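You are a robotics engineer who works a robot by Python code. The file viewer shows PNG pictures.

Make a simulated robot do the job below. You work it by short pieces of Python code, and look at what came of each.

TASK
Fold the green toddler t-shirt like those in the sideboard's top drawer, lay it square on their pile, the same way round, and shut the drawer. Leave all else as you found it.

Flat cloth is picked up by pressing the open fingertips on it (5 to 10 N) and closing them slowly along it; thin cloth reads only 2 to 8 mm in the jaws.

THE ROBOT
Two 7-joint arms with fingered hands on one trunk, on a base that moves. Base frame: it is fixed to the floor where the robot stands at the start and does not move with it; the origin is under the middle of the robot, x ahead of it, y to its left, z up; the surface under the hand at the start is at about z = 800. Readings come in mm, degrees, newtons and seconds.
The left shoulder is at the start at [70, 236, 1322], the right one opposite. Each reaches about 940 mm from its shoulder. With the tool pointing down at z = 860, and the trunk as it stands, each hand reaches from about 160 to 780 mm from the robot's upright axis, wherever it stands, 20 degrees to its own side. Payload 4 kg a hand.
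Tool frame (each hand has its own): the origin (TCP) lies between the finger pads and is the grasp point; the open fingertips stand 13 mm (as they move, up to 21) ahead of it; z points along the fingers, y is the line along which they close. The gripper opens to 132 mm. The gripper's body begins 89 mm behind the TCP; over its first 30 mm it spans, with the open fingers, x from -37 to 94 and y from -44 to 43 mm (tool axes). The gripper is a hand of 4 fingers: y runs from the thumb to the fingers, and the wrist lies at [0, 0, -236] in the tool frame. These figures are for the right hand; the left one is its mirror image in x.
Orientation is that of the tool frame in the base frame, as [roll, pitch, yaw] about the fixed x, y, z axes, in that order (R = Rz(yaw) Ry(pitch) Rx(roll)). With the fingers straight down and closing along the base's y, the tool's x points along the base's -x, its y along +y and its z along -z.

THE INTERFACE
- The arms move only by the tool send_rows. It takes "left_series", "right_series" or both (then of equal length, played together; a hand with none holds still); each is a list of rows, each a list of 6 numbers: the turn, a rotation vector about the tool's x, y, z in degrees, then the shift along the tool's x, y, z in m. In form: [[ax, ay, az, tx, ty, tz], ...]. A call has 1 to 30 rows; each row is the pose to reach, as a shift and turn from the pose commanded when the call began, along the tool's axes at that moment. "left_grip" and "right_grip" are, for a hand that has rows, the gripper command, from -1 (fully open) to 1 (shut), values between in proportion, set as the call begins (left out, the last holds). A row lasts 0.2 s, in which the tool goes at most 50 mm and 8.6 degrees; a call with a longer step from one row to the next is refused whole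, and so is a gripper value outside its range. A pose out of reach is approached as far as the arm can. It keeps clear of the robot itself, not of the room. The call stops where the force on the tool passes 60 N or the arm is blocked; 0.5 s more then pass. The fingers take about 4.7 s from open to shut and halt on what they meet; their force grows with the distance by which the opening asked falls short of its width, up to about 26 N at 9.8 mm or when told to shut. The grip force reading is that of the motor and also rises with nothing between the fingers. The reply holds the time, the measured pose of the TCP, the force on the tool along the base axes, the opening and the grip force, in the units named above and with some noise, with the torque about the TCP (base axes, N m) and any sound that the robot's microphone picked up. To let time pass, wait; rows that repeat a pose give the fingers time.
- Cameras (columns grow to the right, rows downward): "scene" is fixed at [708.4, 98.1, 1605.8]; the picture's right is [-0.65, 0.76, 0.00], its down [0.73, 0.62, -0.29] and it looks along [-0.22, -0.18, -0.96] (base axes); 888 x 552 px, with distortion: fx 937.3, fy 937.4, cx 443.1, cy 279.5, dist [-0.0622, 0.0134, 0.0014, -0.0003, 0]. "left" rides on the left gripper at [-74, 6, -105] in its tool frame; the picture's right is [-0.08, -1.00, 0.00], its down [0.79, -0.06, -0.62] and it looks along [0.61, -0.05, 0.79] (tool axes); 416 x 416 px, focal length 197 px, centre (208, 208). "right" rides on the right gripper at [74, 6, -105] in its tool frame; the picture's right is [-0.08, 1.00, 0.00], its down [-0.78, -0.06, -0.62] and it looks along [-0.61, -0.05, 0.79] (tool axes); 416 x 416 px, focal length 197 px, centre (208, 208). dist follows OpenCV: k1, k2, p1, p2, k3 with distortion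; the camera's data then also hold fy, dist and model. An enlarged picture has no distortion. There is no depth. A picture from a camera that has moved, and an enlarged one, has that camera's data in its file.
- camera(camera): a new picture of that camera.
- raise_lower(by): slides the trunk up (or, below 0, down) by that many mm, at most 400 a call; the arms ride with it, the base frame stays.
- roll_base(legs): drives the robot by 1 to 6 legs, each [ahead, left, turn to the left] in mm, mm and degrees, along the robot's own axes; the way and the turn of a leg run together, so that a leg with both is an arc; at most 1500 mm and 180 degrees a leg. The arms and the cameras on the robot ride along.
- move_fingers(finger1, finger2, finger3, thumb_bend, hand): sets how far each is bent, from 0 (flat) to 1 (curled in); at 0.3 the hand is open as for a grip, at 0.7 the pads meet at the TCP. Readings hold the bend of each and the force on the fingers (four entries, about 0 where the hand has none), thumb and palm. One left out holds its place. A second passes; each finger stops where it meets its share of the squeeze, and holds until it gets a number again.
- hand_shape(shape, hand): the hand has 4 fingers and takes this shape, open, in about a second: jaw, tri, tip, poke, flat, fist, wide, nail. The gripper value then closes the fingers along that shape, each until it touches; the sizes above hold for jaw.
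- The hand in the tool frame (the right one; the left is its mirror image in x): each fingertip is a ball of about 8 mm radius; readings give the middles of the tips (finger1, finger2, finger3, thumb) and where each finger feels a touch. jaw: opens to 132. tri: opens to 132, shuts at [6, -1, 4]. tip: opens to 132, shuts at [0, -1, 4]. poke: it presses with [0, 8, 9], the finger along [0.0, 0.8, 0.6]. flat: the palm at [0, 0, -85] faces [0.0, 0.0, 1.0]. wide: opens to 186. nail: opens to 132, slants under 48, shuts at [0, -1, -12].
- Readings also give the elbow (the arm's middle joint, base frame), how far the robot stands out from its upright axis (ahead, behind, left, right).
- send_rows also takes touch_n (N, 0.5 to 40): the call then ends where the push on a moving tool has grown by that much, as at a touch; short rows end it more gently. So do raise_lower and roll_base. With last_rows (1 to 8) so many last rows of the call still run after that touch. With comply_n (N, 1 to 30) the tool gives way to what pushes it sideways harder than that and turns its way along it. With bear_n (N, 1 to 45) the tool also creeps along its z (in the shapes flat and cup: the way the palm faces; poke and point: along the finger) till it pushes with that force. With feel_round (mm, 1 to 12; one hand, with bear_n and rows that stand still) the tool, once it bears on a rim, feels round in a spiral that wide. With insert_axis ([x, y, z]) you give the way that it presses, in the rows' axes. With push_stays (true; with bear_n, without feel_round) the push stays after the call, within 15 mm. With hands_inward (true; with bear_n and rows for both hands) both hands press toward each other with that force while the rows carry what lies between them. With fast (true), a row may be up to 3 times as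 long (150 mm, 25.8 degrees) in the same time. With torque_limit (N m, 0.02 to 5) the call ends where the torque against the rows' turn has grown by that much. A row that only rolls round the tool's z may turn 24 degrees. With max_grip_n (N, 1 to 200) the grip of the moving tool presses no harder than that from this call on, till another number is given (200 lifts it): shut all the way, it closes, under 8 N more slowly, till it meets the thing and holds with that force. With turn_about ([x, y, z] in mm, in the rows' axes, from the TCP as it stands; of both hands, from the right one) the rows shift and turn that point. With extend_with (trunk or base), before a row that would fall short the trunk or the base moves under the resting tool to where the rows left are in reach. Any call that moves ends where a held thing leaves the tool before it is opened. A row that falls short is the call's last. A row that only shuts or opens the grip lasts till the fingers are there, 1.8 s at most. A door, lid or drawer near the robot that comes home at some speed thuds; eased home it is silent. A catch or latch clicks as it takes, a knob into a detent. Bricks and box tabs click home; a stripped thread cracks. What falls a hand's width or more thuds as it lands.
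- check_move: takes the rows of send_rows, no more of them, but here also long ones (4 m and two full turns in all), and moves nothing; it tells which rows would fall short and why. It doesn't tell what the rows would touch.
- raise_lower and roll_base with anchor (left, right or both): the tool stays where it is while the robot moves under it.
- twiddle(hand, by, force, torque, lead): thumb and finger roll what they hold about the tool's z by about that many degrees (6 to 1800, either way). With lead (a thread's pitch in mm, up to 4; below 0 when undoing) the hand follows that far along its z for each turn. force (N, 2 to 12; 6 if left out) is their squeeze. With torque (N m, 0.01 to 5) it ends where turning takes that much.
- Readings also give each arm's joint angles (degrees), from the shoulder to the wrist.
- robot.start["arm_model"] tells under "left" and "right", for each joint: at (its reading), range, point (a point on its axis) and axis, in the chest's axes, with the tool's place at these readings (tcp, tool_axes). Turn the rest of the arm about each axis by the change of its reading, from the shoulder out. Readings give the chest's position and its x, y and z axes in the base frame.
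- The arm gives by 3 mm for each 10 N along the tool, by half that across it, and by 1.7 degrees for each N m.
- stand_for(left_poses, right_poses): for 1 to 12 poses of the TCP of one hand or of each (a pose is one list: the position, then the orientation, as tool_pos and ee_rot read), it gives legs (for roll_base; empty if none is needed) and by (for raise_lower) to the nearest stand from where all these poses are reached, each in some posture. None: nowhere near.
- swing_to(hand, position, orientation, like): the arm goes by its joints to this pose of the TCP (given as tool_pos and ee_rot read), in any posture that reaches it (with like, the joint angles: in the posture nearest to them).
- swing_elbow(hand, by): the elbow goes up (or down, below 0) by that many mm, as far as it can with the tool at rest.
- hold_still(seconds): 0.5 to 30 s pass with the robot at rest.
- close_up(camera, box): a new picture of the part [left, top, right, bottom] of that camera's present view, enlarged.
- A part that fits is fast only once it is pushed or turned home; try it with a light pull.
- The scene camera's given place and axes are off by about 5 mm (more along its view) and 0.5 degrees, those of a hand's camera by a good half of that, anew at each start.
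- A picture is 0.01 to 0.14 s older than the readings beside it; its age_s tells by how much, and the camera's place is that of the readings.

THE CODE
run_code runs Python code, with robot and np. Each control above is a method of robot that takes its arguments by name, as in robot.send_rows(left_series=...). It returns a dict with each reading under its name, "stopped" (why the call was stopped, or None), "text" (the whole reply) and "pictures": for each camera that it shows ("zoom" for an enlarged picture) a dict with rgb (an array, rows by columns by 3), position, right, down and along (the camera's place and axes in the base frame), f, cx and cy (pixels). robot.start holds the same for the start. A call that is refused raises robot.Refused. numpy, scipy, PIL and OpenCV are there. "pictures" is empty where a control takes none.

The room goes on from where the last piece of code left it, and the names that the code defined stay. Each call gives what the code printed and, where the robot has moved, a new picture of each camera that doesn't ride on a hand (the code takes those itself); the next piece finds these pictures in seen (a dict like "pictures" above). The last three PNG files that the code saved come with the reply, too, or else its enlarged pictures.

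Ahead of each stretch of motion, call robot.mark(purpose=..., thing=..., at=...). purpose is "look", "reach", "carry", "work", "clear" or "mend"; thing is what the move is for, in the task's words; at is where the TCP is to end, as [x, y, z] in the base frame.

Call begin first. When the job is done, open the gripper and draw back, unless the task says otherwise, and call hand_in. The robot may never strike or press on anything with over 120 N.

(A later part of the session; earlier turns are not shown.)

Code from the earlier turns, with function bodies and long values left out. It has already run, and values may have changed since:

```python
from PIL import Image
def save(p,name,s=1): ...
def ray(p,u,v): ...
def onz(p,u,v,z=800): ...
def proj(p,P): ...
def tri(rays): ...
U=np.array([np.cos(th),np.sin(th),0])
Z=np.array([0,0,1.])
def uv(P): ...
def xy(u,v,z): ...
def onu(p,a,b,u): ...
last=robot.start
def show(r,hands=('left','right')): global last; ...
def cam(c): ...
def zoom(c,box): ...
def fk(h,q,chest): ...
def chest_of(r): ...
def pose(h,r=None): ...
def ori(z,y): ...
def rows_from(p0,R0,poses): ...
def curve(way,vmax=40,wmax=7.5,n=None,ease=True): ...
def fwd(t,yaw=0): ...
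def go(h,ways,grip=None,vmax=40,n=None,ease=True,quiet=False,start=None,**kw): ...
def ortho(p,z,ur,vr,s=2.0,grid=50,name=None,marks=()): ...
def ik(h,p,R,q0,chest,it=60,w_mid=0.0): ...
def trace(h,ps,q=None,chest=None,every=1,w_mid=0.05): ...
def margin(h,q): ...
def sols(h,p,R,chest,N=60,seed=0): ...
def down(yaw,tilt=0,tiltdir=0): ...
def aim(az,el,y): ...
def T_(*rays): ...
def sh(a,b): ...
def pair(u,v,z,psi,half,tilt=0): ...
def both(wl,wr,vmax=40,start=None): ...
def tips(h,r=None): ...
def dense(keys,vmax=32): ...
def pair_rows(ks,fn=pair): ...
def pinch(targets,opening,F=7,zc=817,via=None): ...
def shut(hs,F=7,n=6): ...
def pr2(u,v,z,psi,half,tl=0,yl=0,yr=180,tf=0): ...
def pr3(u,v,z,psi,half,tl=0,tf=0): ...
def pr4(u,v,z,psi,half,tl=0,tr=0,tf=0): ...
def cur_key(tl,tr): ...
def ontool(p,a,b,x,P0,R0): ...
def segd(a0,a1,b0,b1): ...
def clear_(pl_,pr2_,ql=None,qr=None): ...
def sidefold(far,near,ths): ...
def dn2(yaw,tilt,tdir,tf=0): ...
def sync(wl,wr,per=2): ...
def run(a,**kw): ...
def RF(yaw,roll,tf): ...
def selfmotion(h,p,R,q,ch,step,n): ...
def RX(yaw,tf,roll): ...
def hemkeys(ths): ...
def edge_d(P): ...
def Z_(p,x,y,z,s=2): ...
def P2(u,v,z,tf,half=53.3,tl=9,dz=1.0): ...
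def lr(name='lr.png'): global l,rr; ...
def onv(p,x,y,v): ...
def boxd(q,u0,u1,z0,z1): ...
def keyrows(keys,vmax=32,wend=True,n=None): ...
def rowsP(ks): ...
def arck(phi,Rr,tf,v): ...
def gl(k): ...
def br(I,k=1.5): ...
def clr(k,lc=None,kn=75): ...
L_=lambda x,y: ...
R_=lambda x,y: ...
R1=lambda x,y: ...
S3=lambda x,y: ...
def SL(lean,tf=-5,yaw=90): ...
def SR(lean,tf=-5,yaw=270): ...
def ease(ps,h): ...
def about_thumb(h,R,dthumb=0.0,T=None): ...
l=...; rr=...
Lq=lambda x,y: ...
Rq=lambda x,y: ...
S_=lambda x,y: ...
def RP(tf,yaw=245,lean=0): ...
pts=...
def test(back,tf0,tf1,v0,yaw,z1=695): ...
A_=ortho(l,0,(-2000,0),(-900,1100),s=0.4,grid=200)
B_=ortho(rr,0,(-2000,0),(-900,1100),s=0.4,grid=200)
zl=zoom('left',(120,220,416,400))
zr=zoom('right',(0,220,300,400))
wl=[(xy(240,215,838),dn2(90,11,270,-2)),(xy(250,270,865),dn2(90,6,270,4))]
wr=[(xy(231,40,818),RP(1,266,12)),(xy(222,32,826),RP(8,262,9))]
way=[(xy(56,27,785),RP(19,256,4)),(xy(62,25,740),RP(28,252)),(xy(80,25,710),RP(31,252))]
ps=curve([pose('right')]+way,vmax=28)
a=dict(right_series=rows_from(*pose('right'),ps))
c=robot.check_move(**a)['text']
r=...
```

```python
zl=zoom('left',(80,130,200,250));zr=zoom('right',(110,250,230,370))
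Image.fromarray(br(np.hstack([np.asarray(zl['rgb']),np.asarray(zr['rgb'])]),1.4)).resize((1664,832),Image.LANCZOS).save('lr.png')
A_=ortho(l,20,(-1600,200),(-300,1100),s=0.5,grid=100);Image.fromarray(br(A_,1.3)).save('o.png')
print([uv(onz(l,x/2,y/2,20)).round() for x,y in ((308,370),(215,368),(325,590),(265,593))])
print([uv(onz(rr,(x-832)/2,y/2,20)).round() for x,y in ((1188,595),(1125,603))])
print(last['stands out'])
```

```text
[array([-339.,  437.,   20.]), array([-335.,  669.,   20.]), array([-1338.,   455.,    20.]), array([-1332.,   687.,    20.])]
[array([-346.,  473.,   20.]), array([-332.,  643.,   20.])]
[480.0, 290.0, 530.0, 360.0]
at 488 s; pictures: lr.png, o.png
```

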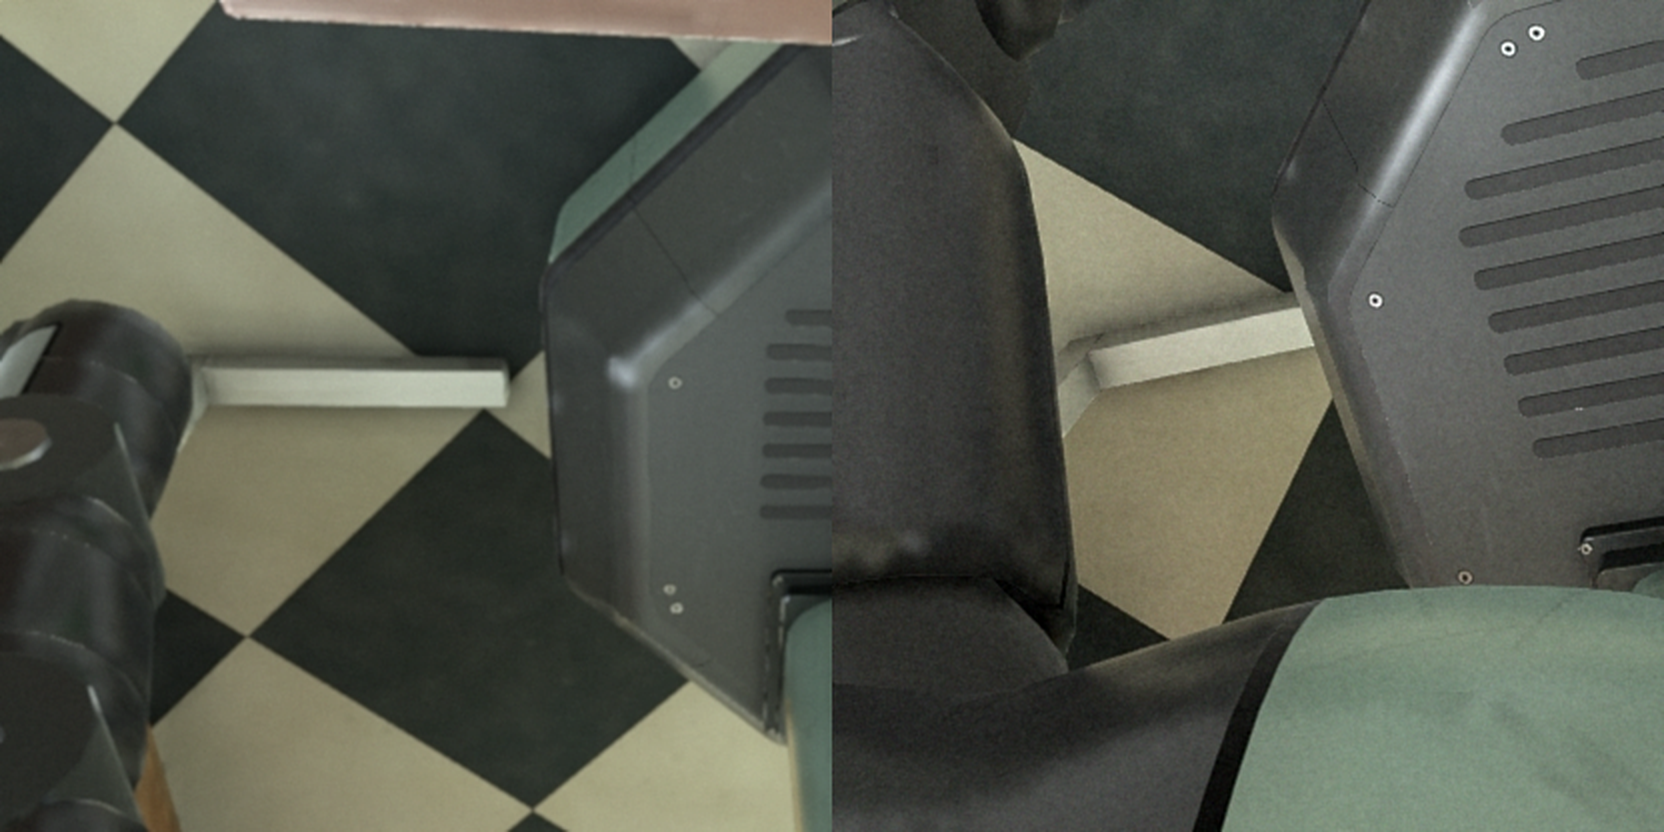

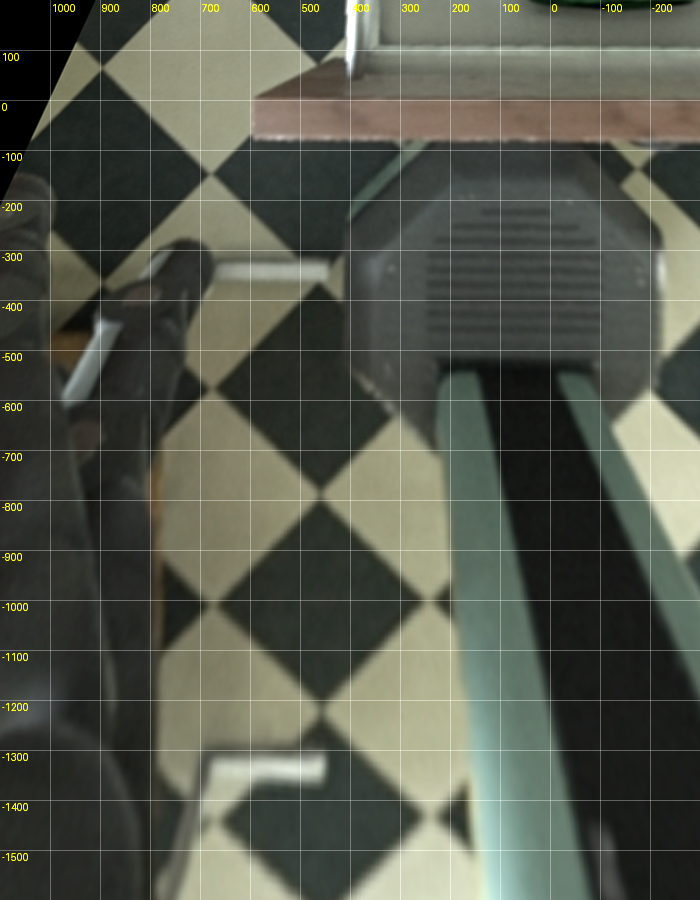

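```python
us=[84,89,95,104,117,135,157,181,205,229,253,277,301,323,342,357,368,376,380]
def PU(u):
    t=(u-80)/320;return xy(u,25,709-14*t),RP(31+19*t,252)
ps=[PU(u) for u in us]
a=dict(right_series=rows_from(*pose('right'),ps));c=robot.check_move(**a)['text'];print(c[:120])
print('clearance to the top edge at the end',[round(boxd(uv(w),404,900,773,801)) for w in PU(402)[0]+pts@PU(402)[1].T])
if c.startswith('every'):
    robot.mark(purpose='work',thing='top drawer: shut it',at=[float(x) for x in xy(400,25,695)])
    r=run(a);print([ln for ln in r['text'].split('\n') if 'sound' in ln.lower() or 'hear' in ln.lower()],r['right_finger forces'])
    lr()
```

```text
every row is in reach
right fingertips at the last pose, as now bent (base frame): [[367.0, 58.0, 697.0], [351.0, 145.0,
clearance to the top edge at the end [80, 121, 82, 119, 86, 76, 42, 78, 46, 125, 39]
t 492.7 stopped None base [-317.0, 3.5, 20.8] chest z 1262.9
right uvz [374.   24.7 695.8] rot [-160.1  -45.3   -4.8] F(uvz) [-9.2 -0.   0.4] open 20.5 grip 0.0 q [  69.5   14.2 -128.4   72.5  -10.5  -47.2 -117.1] elb [  85.9 -186.3 1125.1]
[] [0.0, 0.1, 0.0, 0.0, 10.4, 0.1]
at 493 s; pictures: scene, lr.png
```

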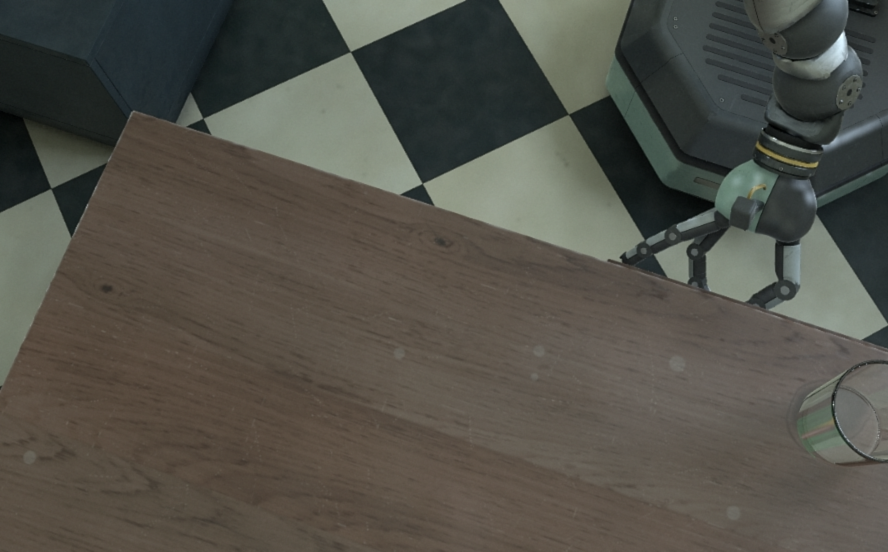

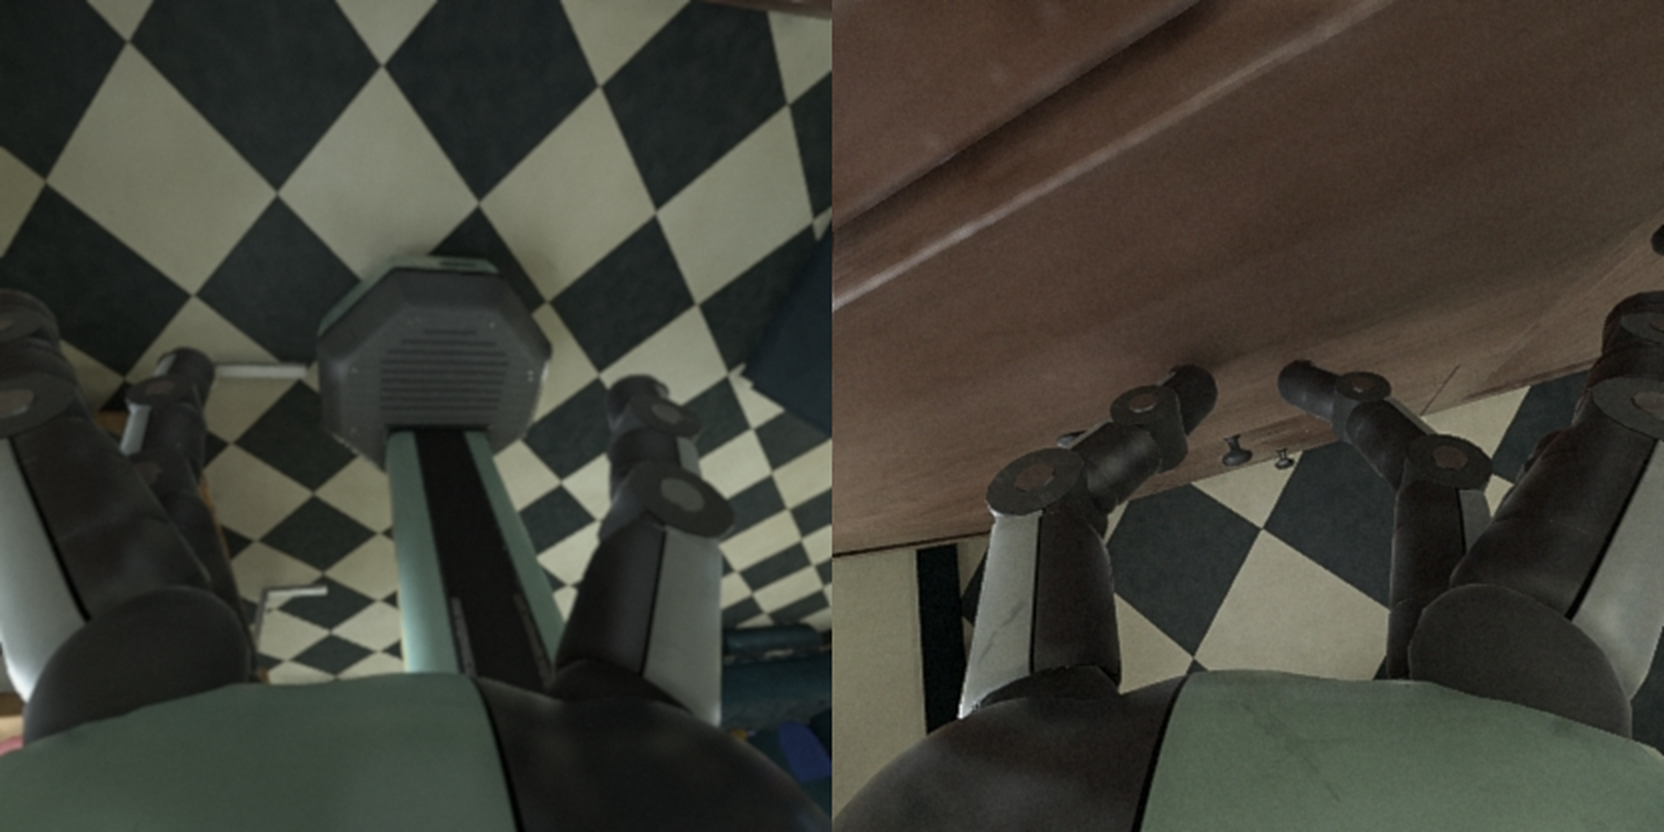

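```python
p0,R0=pose('right')
ps=[(p0+d*U,R0) for d in (2,5,9,13,17,20,23,25,27,29,31,33,35)]
r=run(dict(right_series=rows_from(p0,R0,ps)),touch_n=8)
print(r['text'][:300]);print(tips('right').round(1),r['right_finger forces'])
print([ln for ln in r['text'].split('\n') if any(k in ln.lower() for k in ('sound','hear','click','thud'))])
rr=cam('right');Image.fromarray(br(rr['rgb'],1.5)).resize((832,832),Image.LANCZOS).save('r.png')
```

```text
t 495.4 stopped stopped in row 11 (right hand): the force on the tool changed by as much as was asked; the commanded pose now lies on the row's line, as far along as the tool got base [-316.7, 3.5, 20.8] chest z 1262.8
right uvz [396.7  24.5 694.4] rot [-160.4  -45.3   -4.4] F(uvz) [-2.9 -0.  -3.3] open 18.2 grip 0.2 q [  69.2   12.6 -127.8   67.4  -11.   -43.5 -117.6] elb [  86.3 -176.8 1122.9]
clock: 495.4
left_tool_pos: [-12.4, 287.5, 864.5]
left_ee_rot: [-173.9, 4.1, -158.8]
left_ft_force: [0.0, -0.4, -0.2]
left_wrist_torque: [0.06, 0.02, 0.0]
left_opening: 131.3
left_grip_force: 0.0
left_shape: tip
left_bend: [0.01, 0.3, 0.02, 0.3]
left_finger forces: [0.1, 0.1, 0.1, 0.0, 0.0, 0.1]
lef
[[381.1 -79.6 694.7]
 [396.8   7.4 686.3]
 [353.7 -65.1 660.8]
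 [403.4  43.2 696.5]] [0.0, 0.0, 0.0, 0.0, 4.4, 0.1]
['heard: click']
at 495 s; pictures: scene, r.png
```

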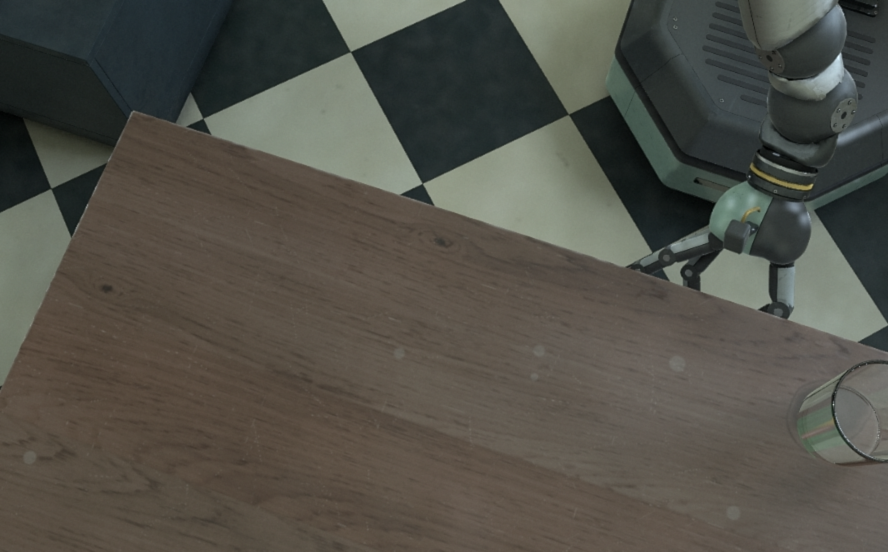

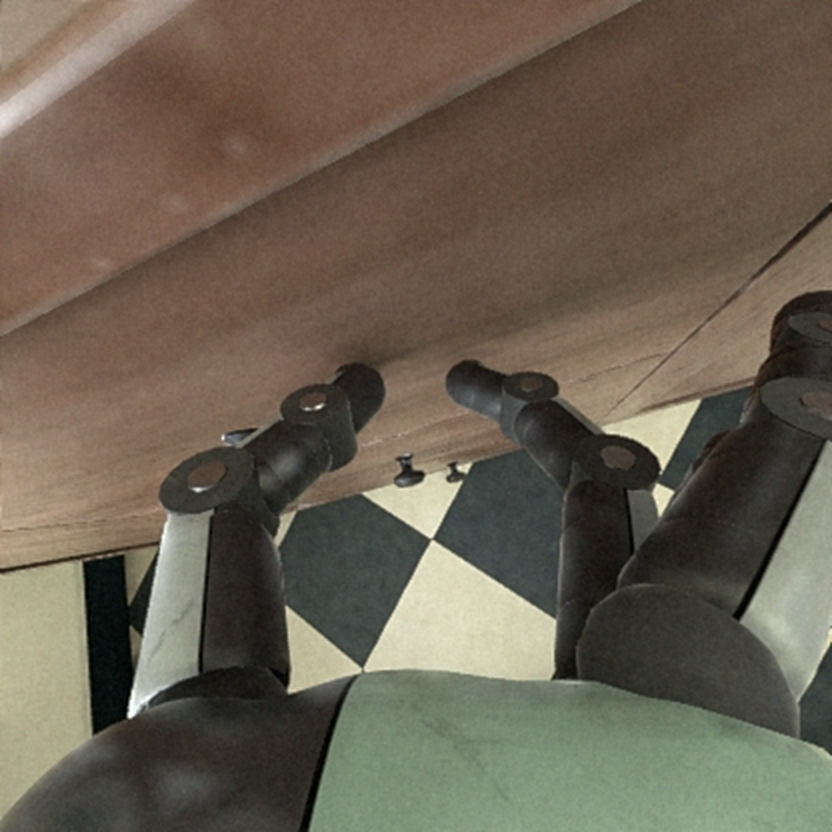

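```python
z=zoom('right',(270,90,416,236));Image.fromarray(br(z['rgb'],1.6)).resize((832,832),Image.LANCZOS).save('z.png')
z2=zoom('right',(0,190,130,320));Image.fromarray(br(z2['rgb'],1.6)).resize((832,832),Image.LANCZOS).save('z2.png')
print(uv(np.array(rr['position'])))
for u_ in (404,411,414):
    print(u_,'gap line',[uv(onu(rr,x/2,y/2,u_)).round().tolist() for x,y in ((828,205),(720,312),(668,356),(615,406))],'lower edge',[uv(onu(rr,x/2,y/2,u_)).round().tolist() for x,y in ((560,380),(400,435),(60,522))])
```

```text
[364.1  -4.4 816.2]
404 gap line [[404.0, -81.0, 715.0], [404.0, -85.0, 650.0], [404.0, -84.0, 592.0], [404.0, -89.0, 423.0]] lower edge [[404.0, -28.0, 616.0], [404.0, 63.0, 600.0], [404.0, 260.0, 651.0]]
411 gap line [[411.0, -94.0, 697.0], [411.0, -99.0, 620.0], [411.0, -98.0, 553.0], [411.0, -104.0, 354.0]] lower edge [[411.0, -32.0, 581.0], [411.0, 75.0, 562.0], [411.0, 307.0, 622.0]]
414 gap line [[414.0, -100.0, 689.0], [414.0, -105.0, 608.0], [414.0, -104.0, 536.0], [414.0, -110.0, 324.0]] lower edge [[414.0, -34.0, 565.0], [414.0, 80.0, 546.0], [414.0, 326.0, 610.0]]
at 495 s; pictures: z.png, z2.png
```

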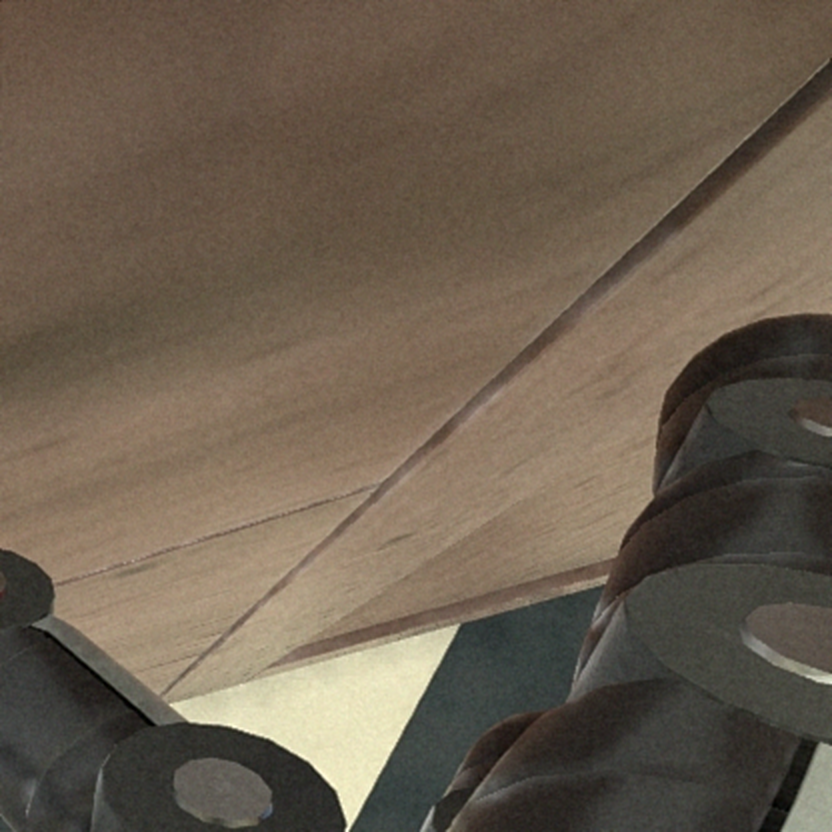

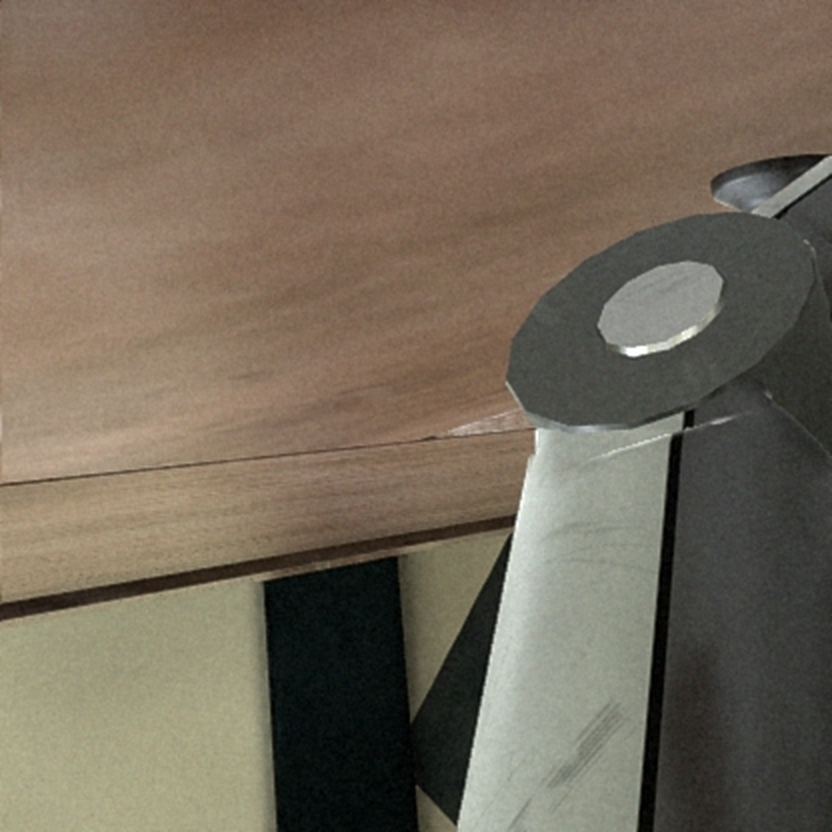

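```python
robot.mark(purpose='clear',thing='top drawer',at=[float(x) for x in xy(215,-10,775)])
p0,R0=pose('right')
r=go('right',[(p0-35*U+3*Z,R0),(xy(280,5,735),RP(40,252)),(xy(215,-10,775),RP(30,252))],grip=-1,vmax=24)
print([ln for ln in r['text'].split('\n') if 'heard' in ln.lower()])
rr=cam('right');Image.fromarray(br(rr['rgb'],1.4)).resize((832,832),Image.LANCZOS).save('r.png')
p=cam('scene')
s0=robot.start['pictures']['scene']
Image.fromarray(np.vstack([np.asarray(s0['rgb']),np.asarray(p['rgb'])]).astype(np.uint8)).save('cmp.png')
```

```text
t 498.1 stopped None base [-317.0, 3.5, 20.8] chest z 1262.8
right uvz [216.4  -9.4 776.3] rot [-169.9  -28.5    0. ] F(uvz) [ 1.   0.6 -1.8] open 131.8 grip 0.1 q [  72.4   32.4 -108.3  109.9  -56.4  -52.1  -94.1] elb [  62.1 -285.3 1159.8]
[]
at 498 s; pictures: scene, r.png, cmp.png
```

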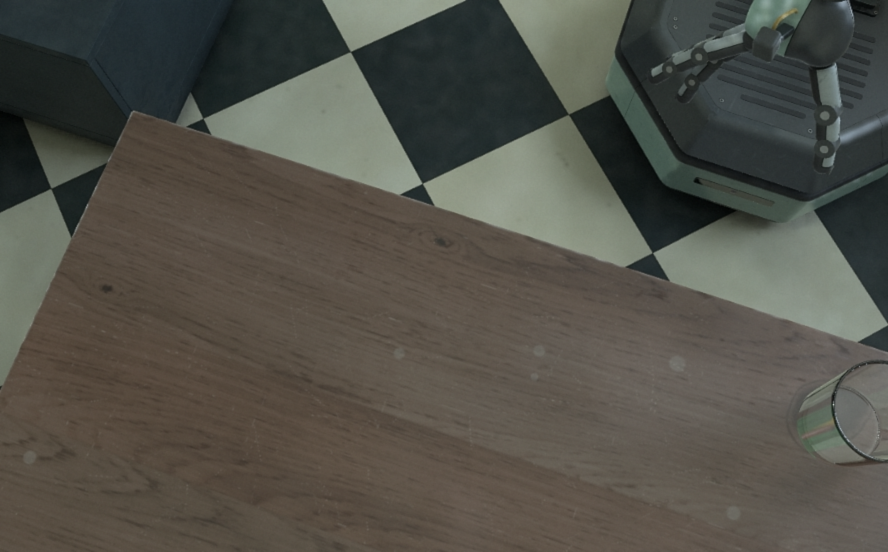

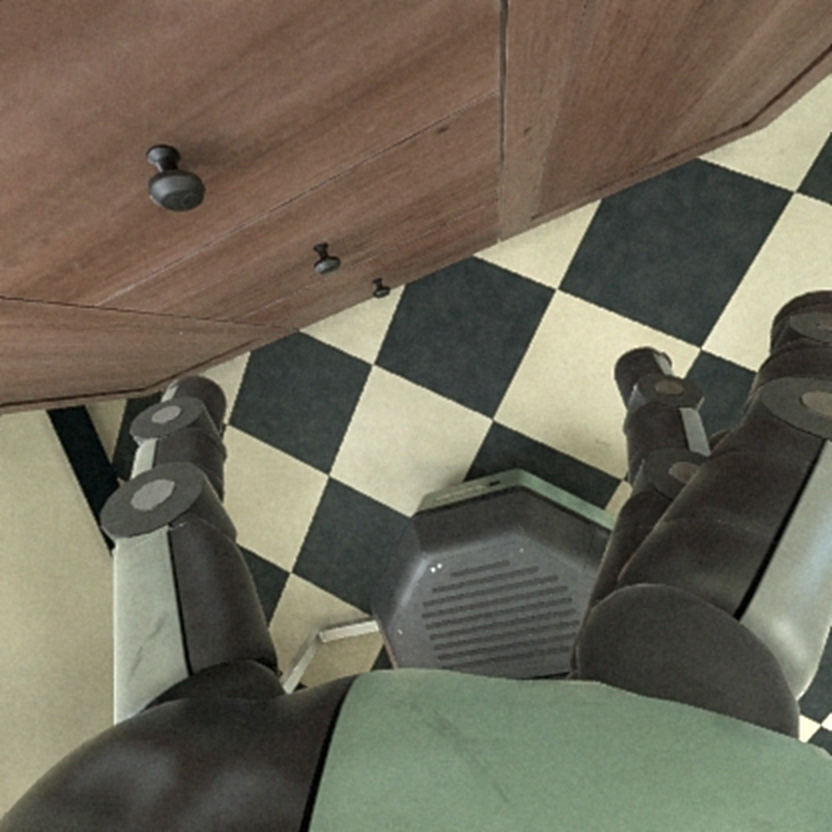

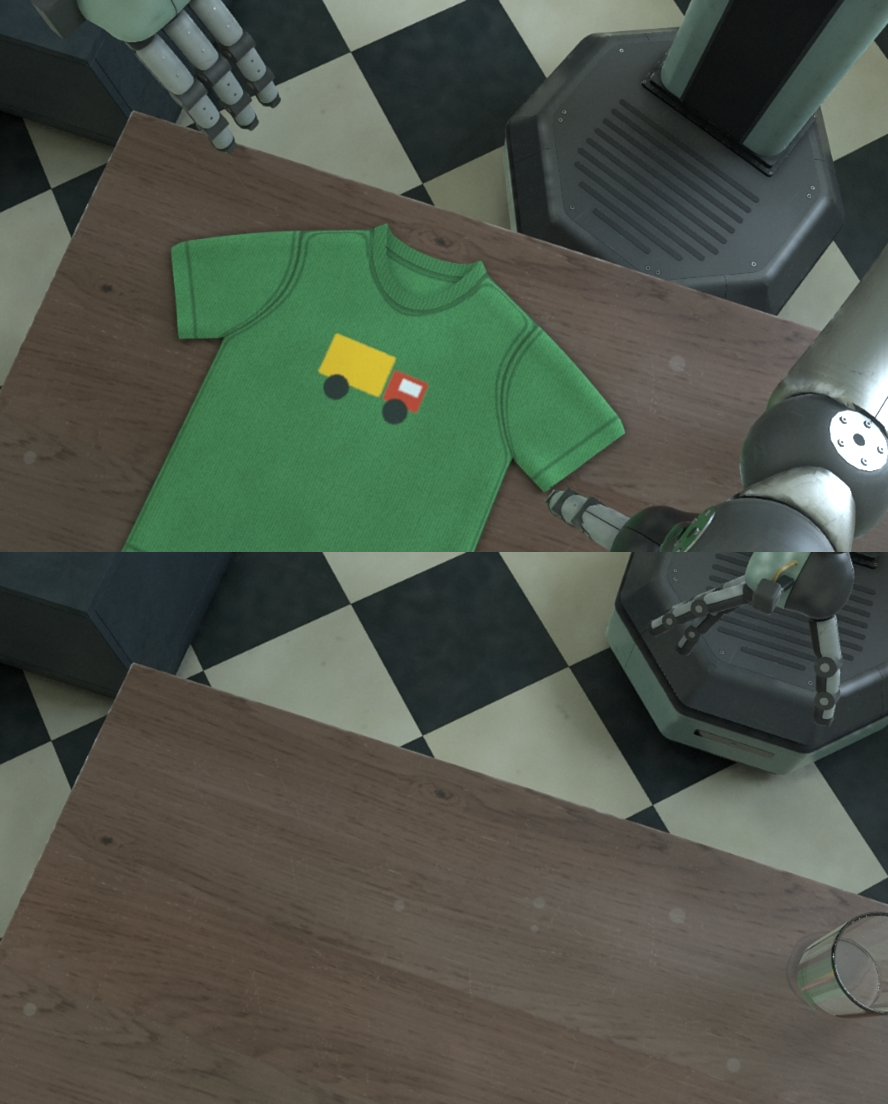

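Request:
hand_in()

```text
Handed in.
```

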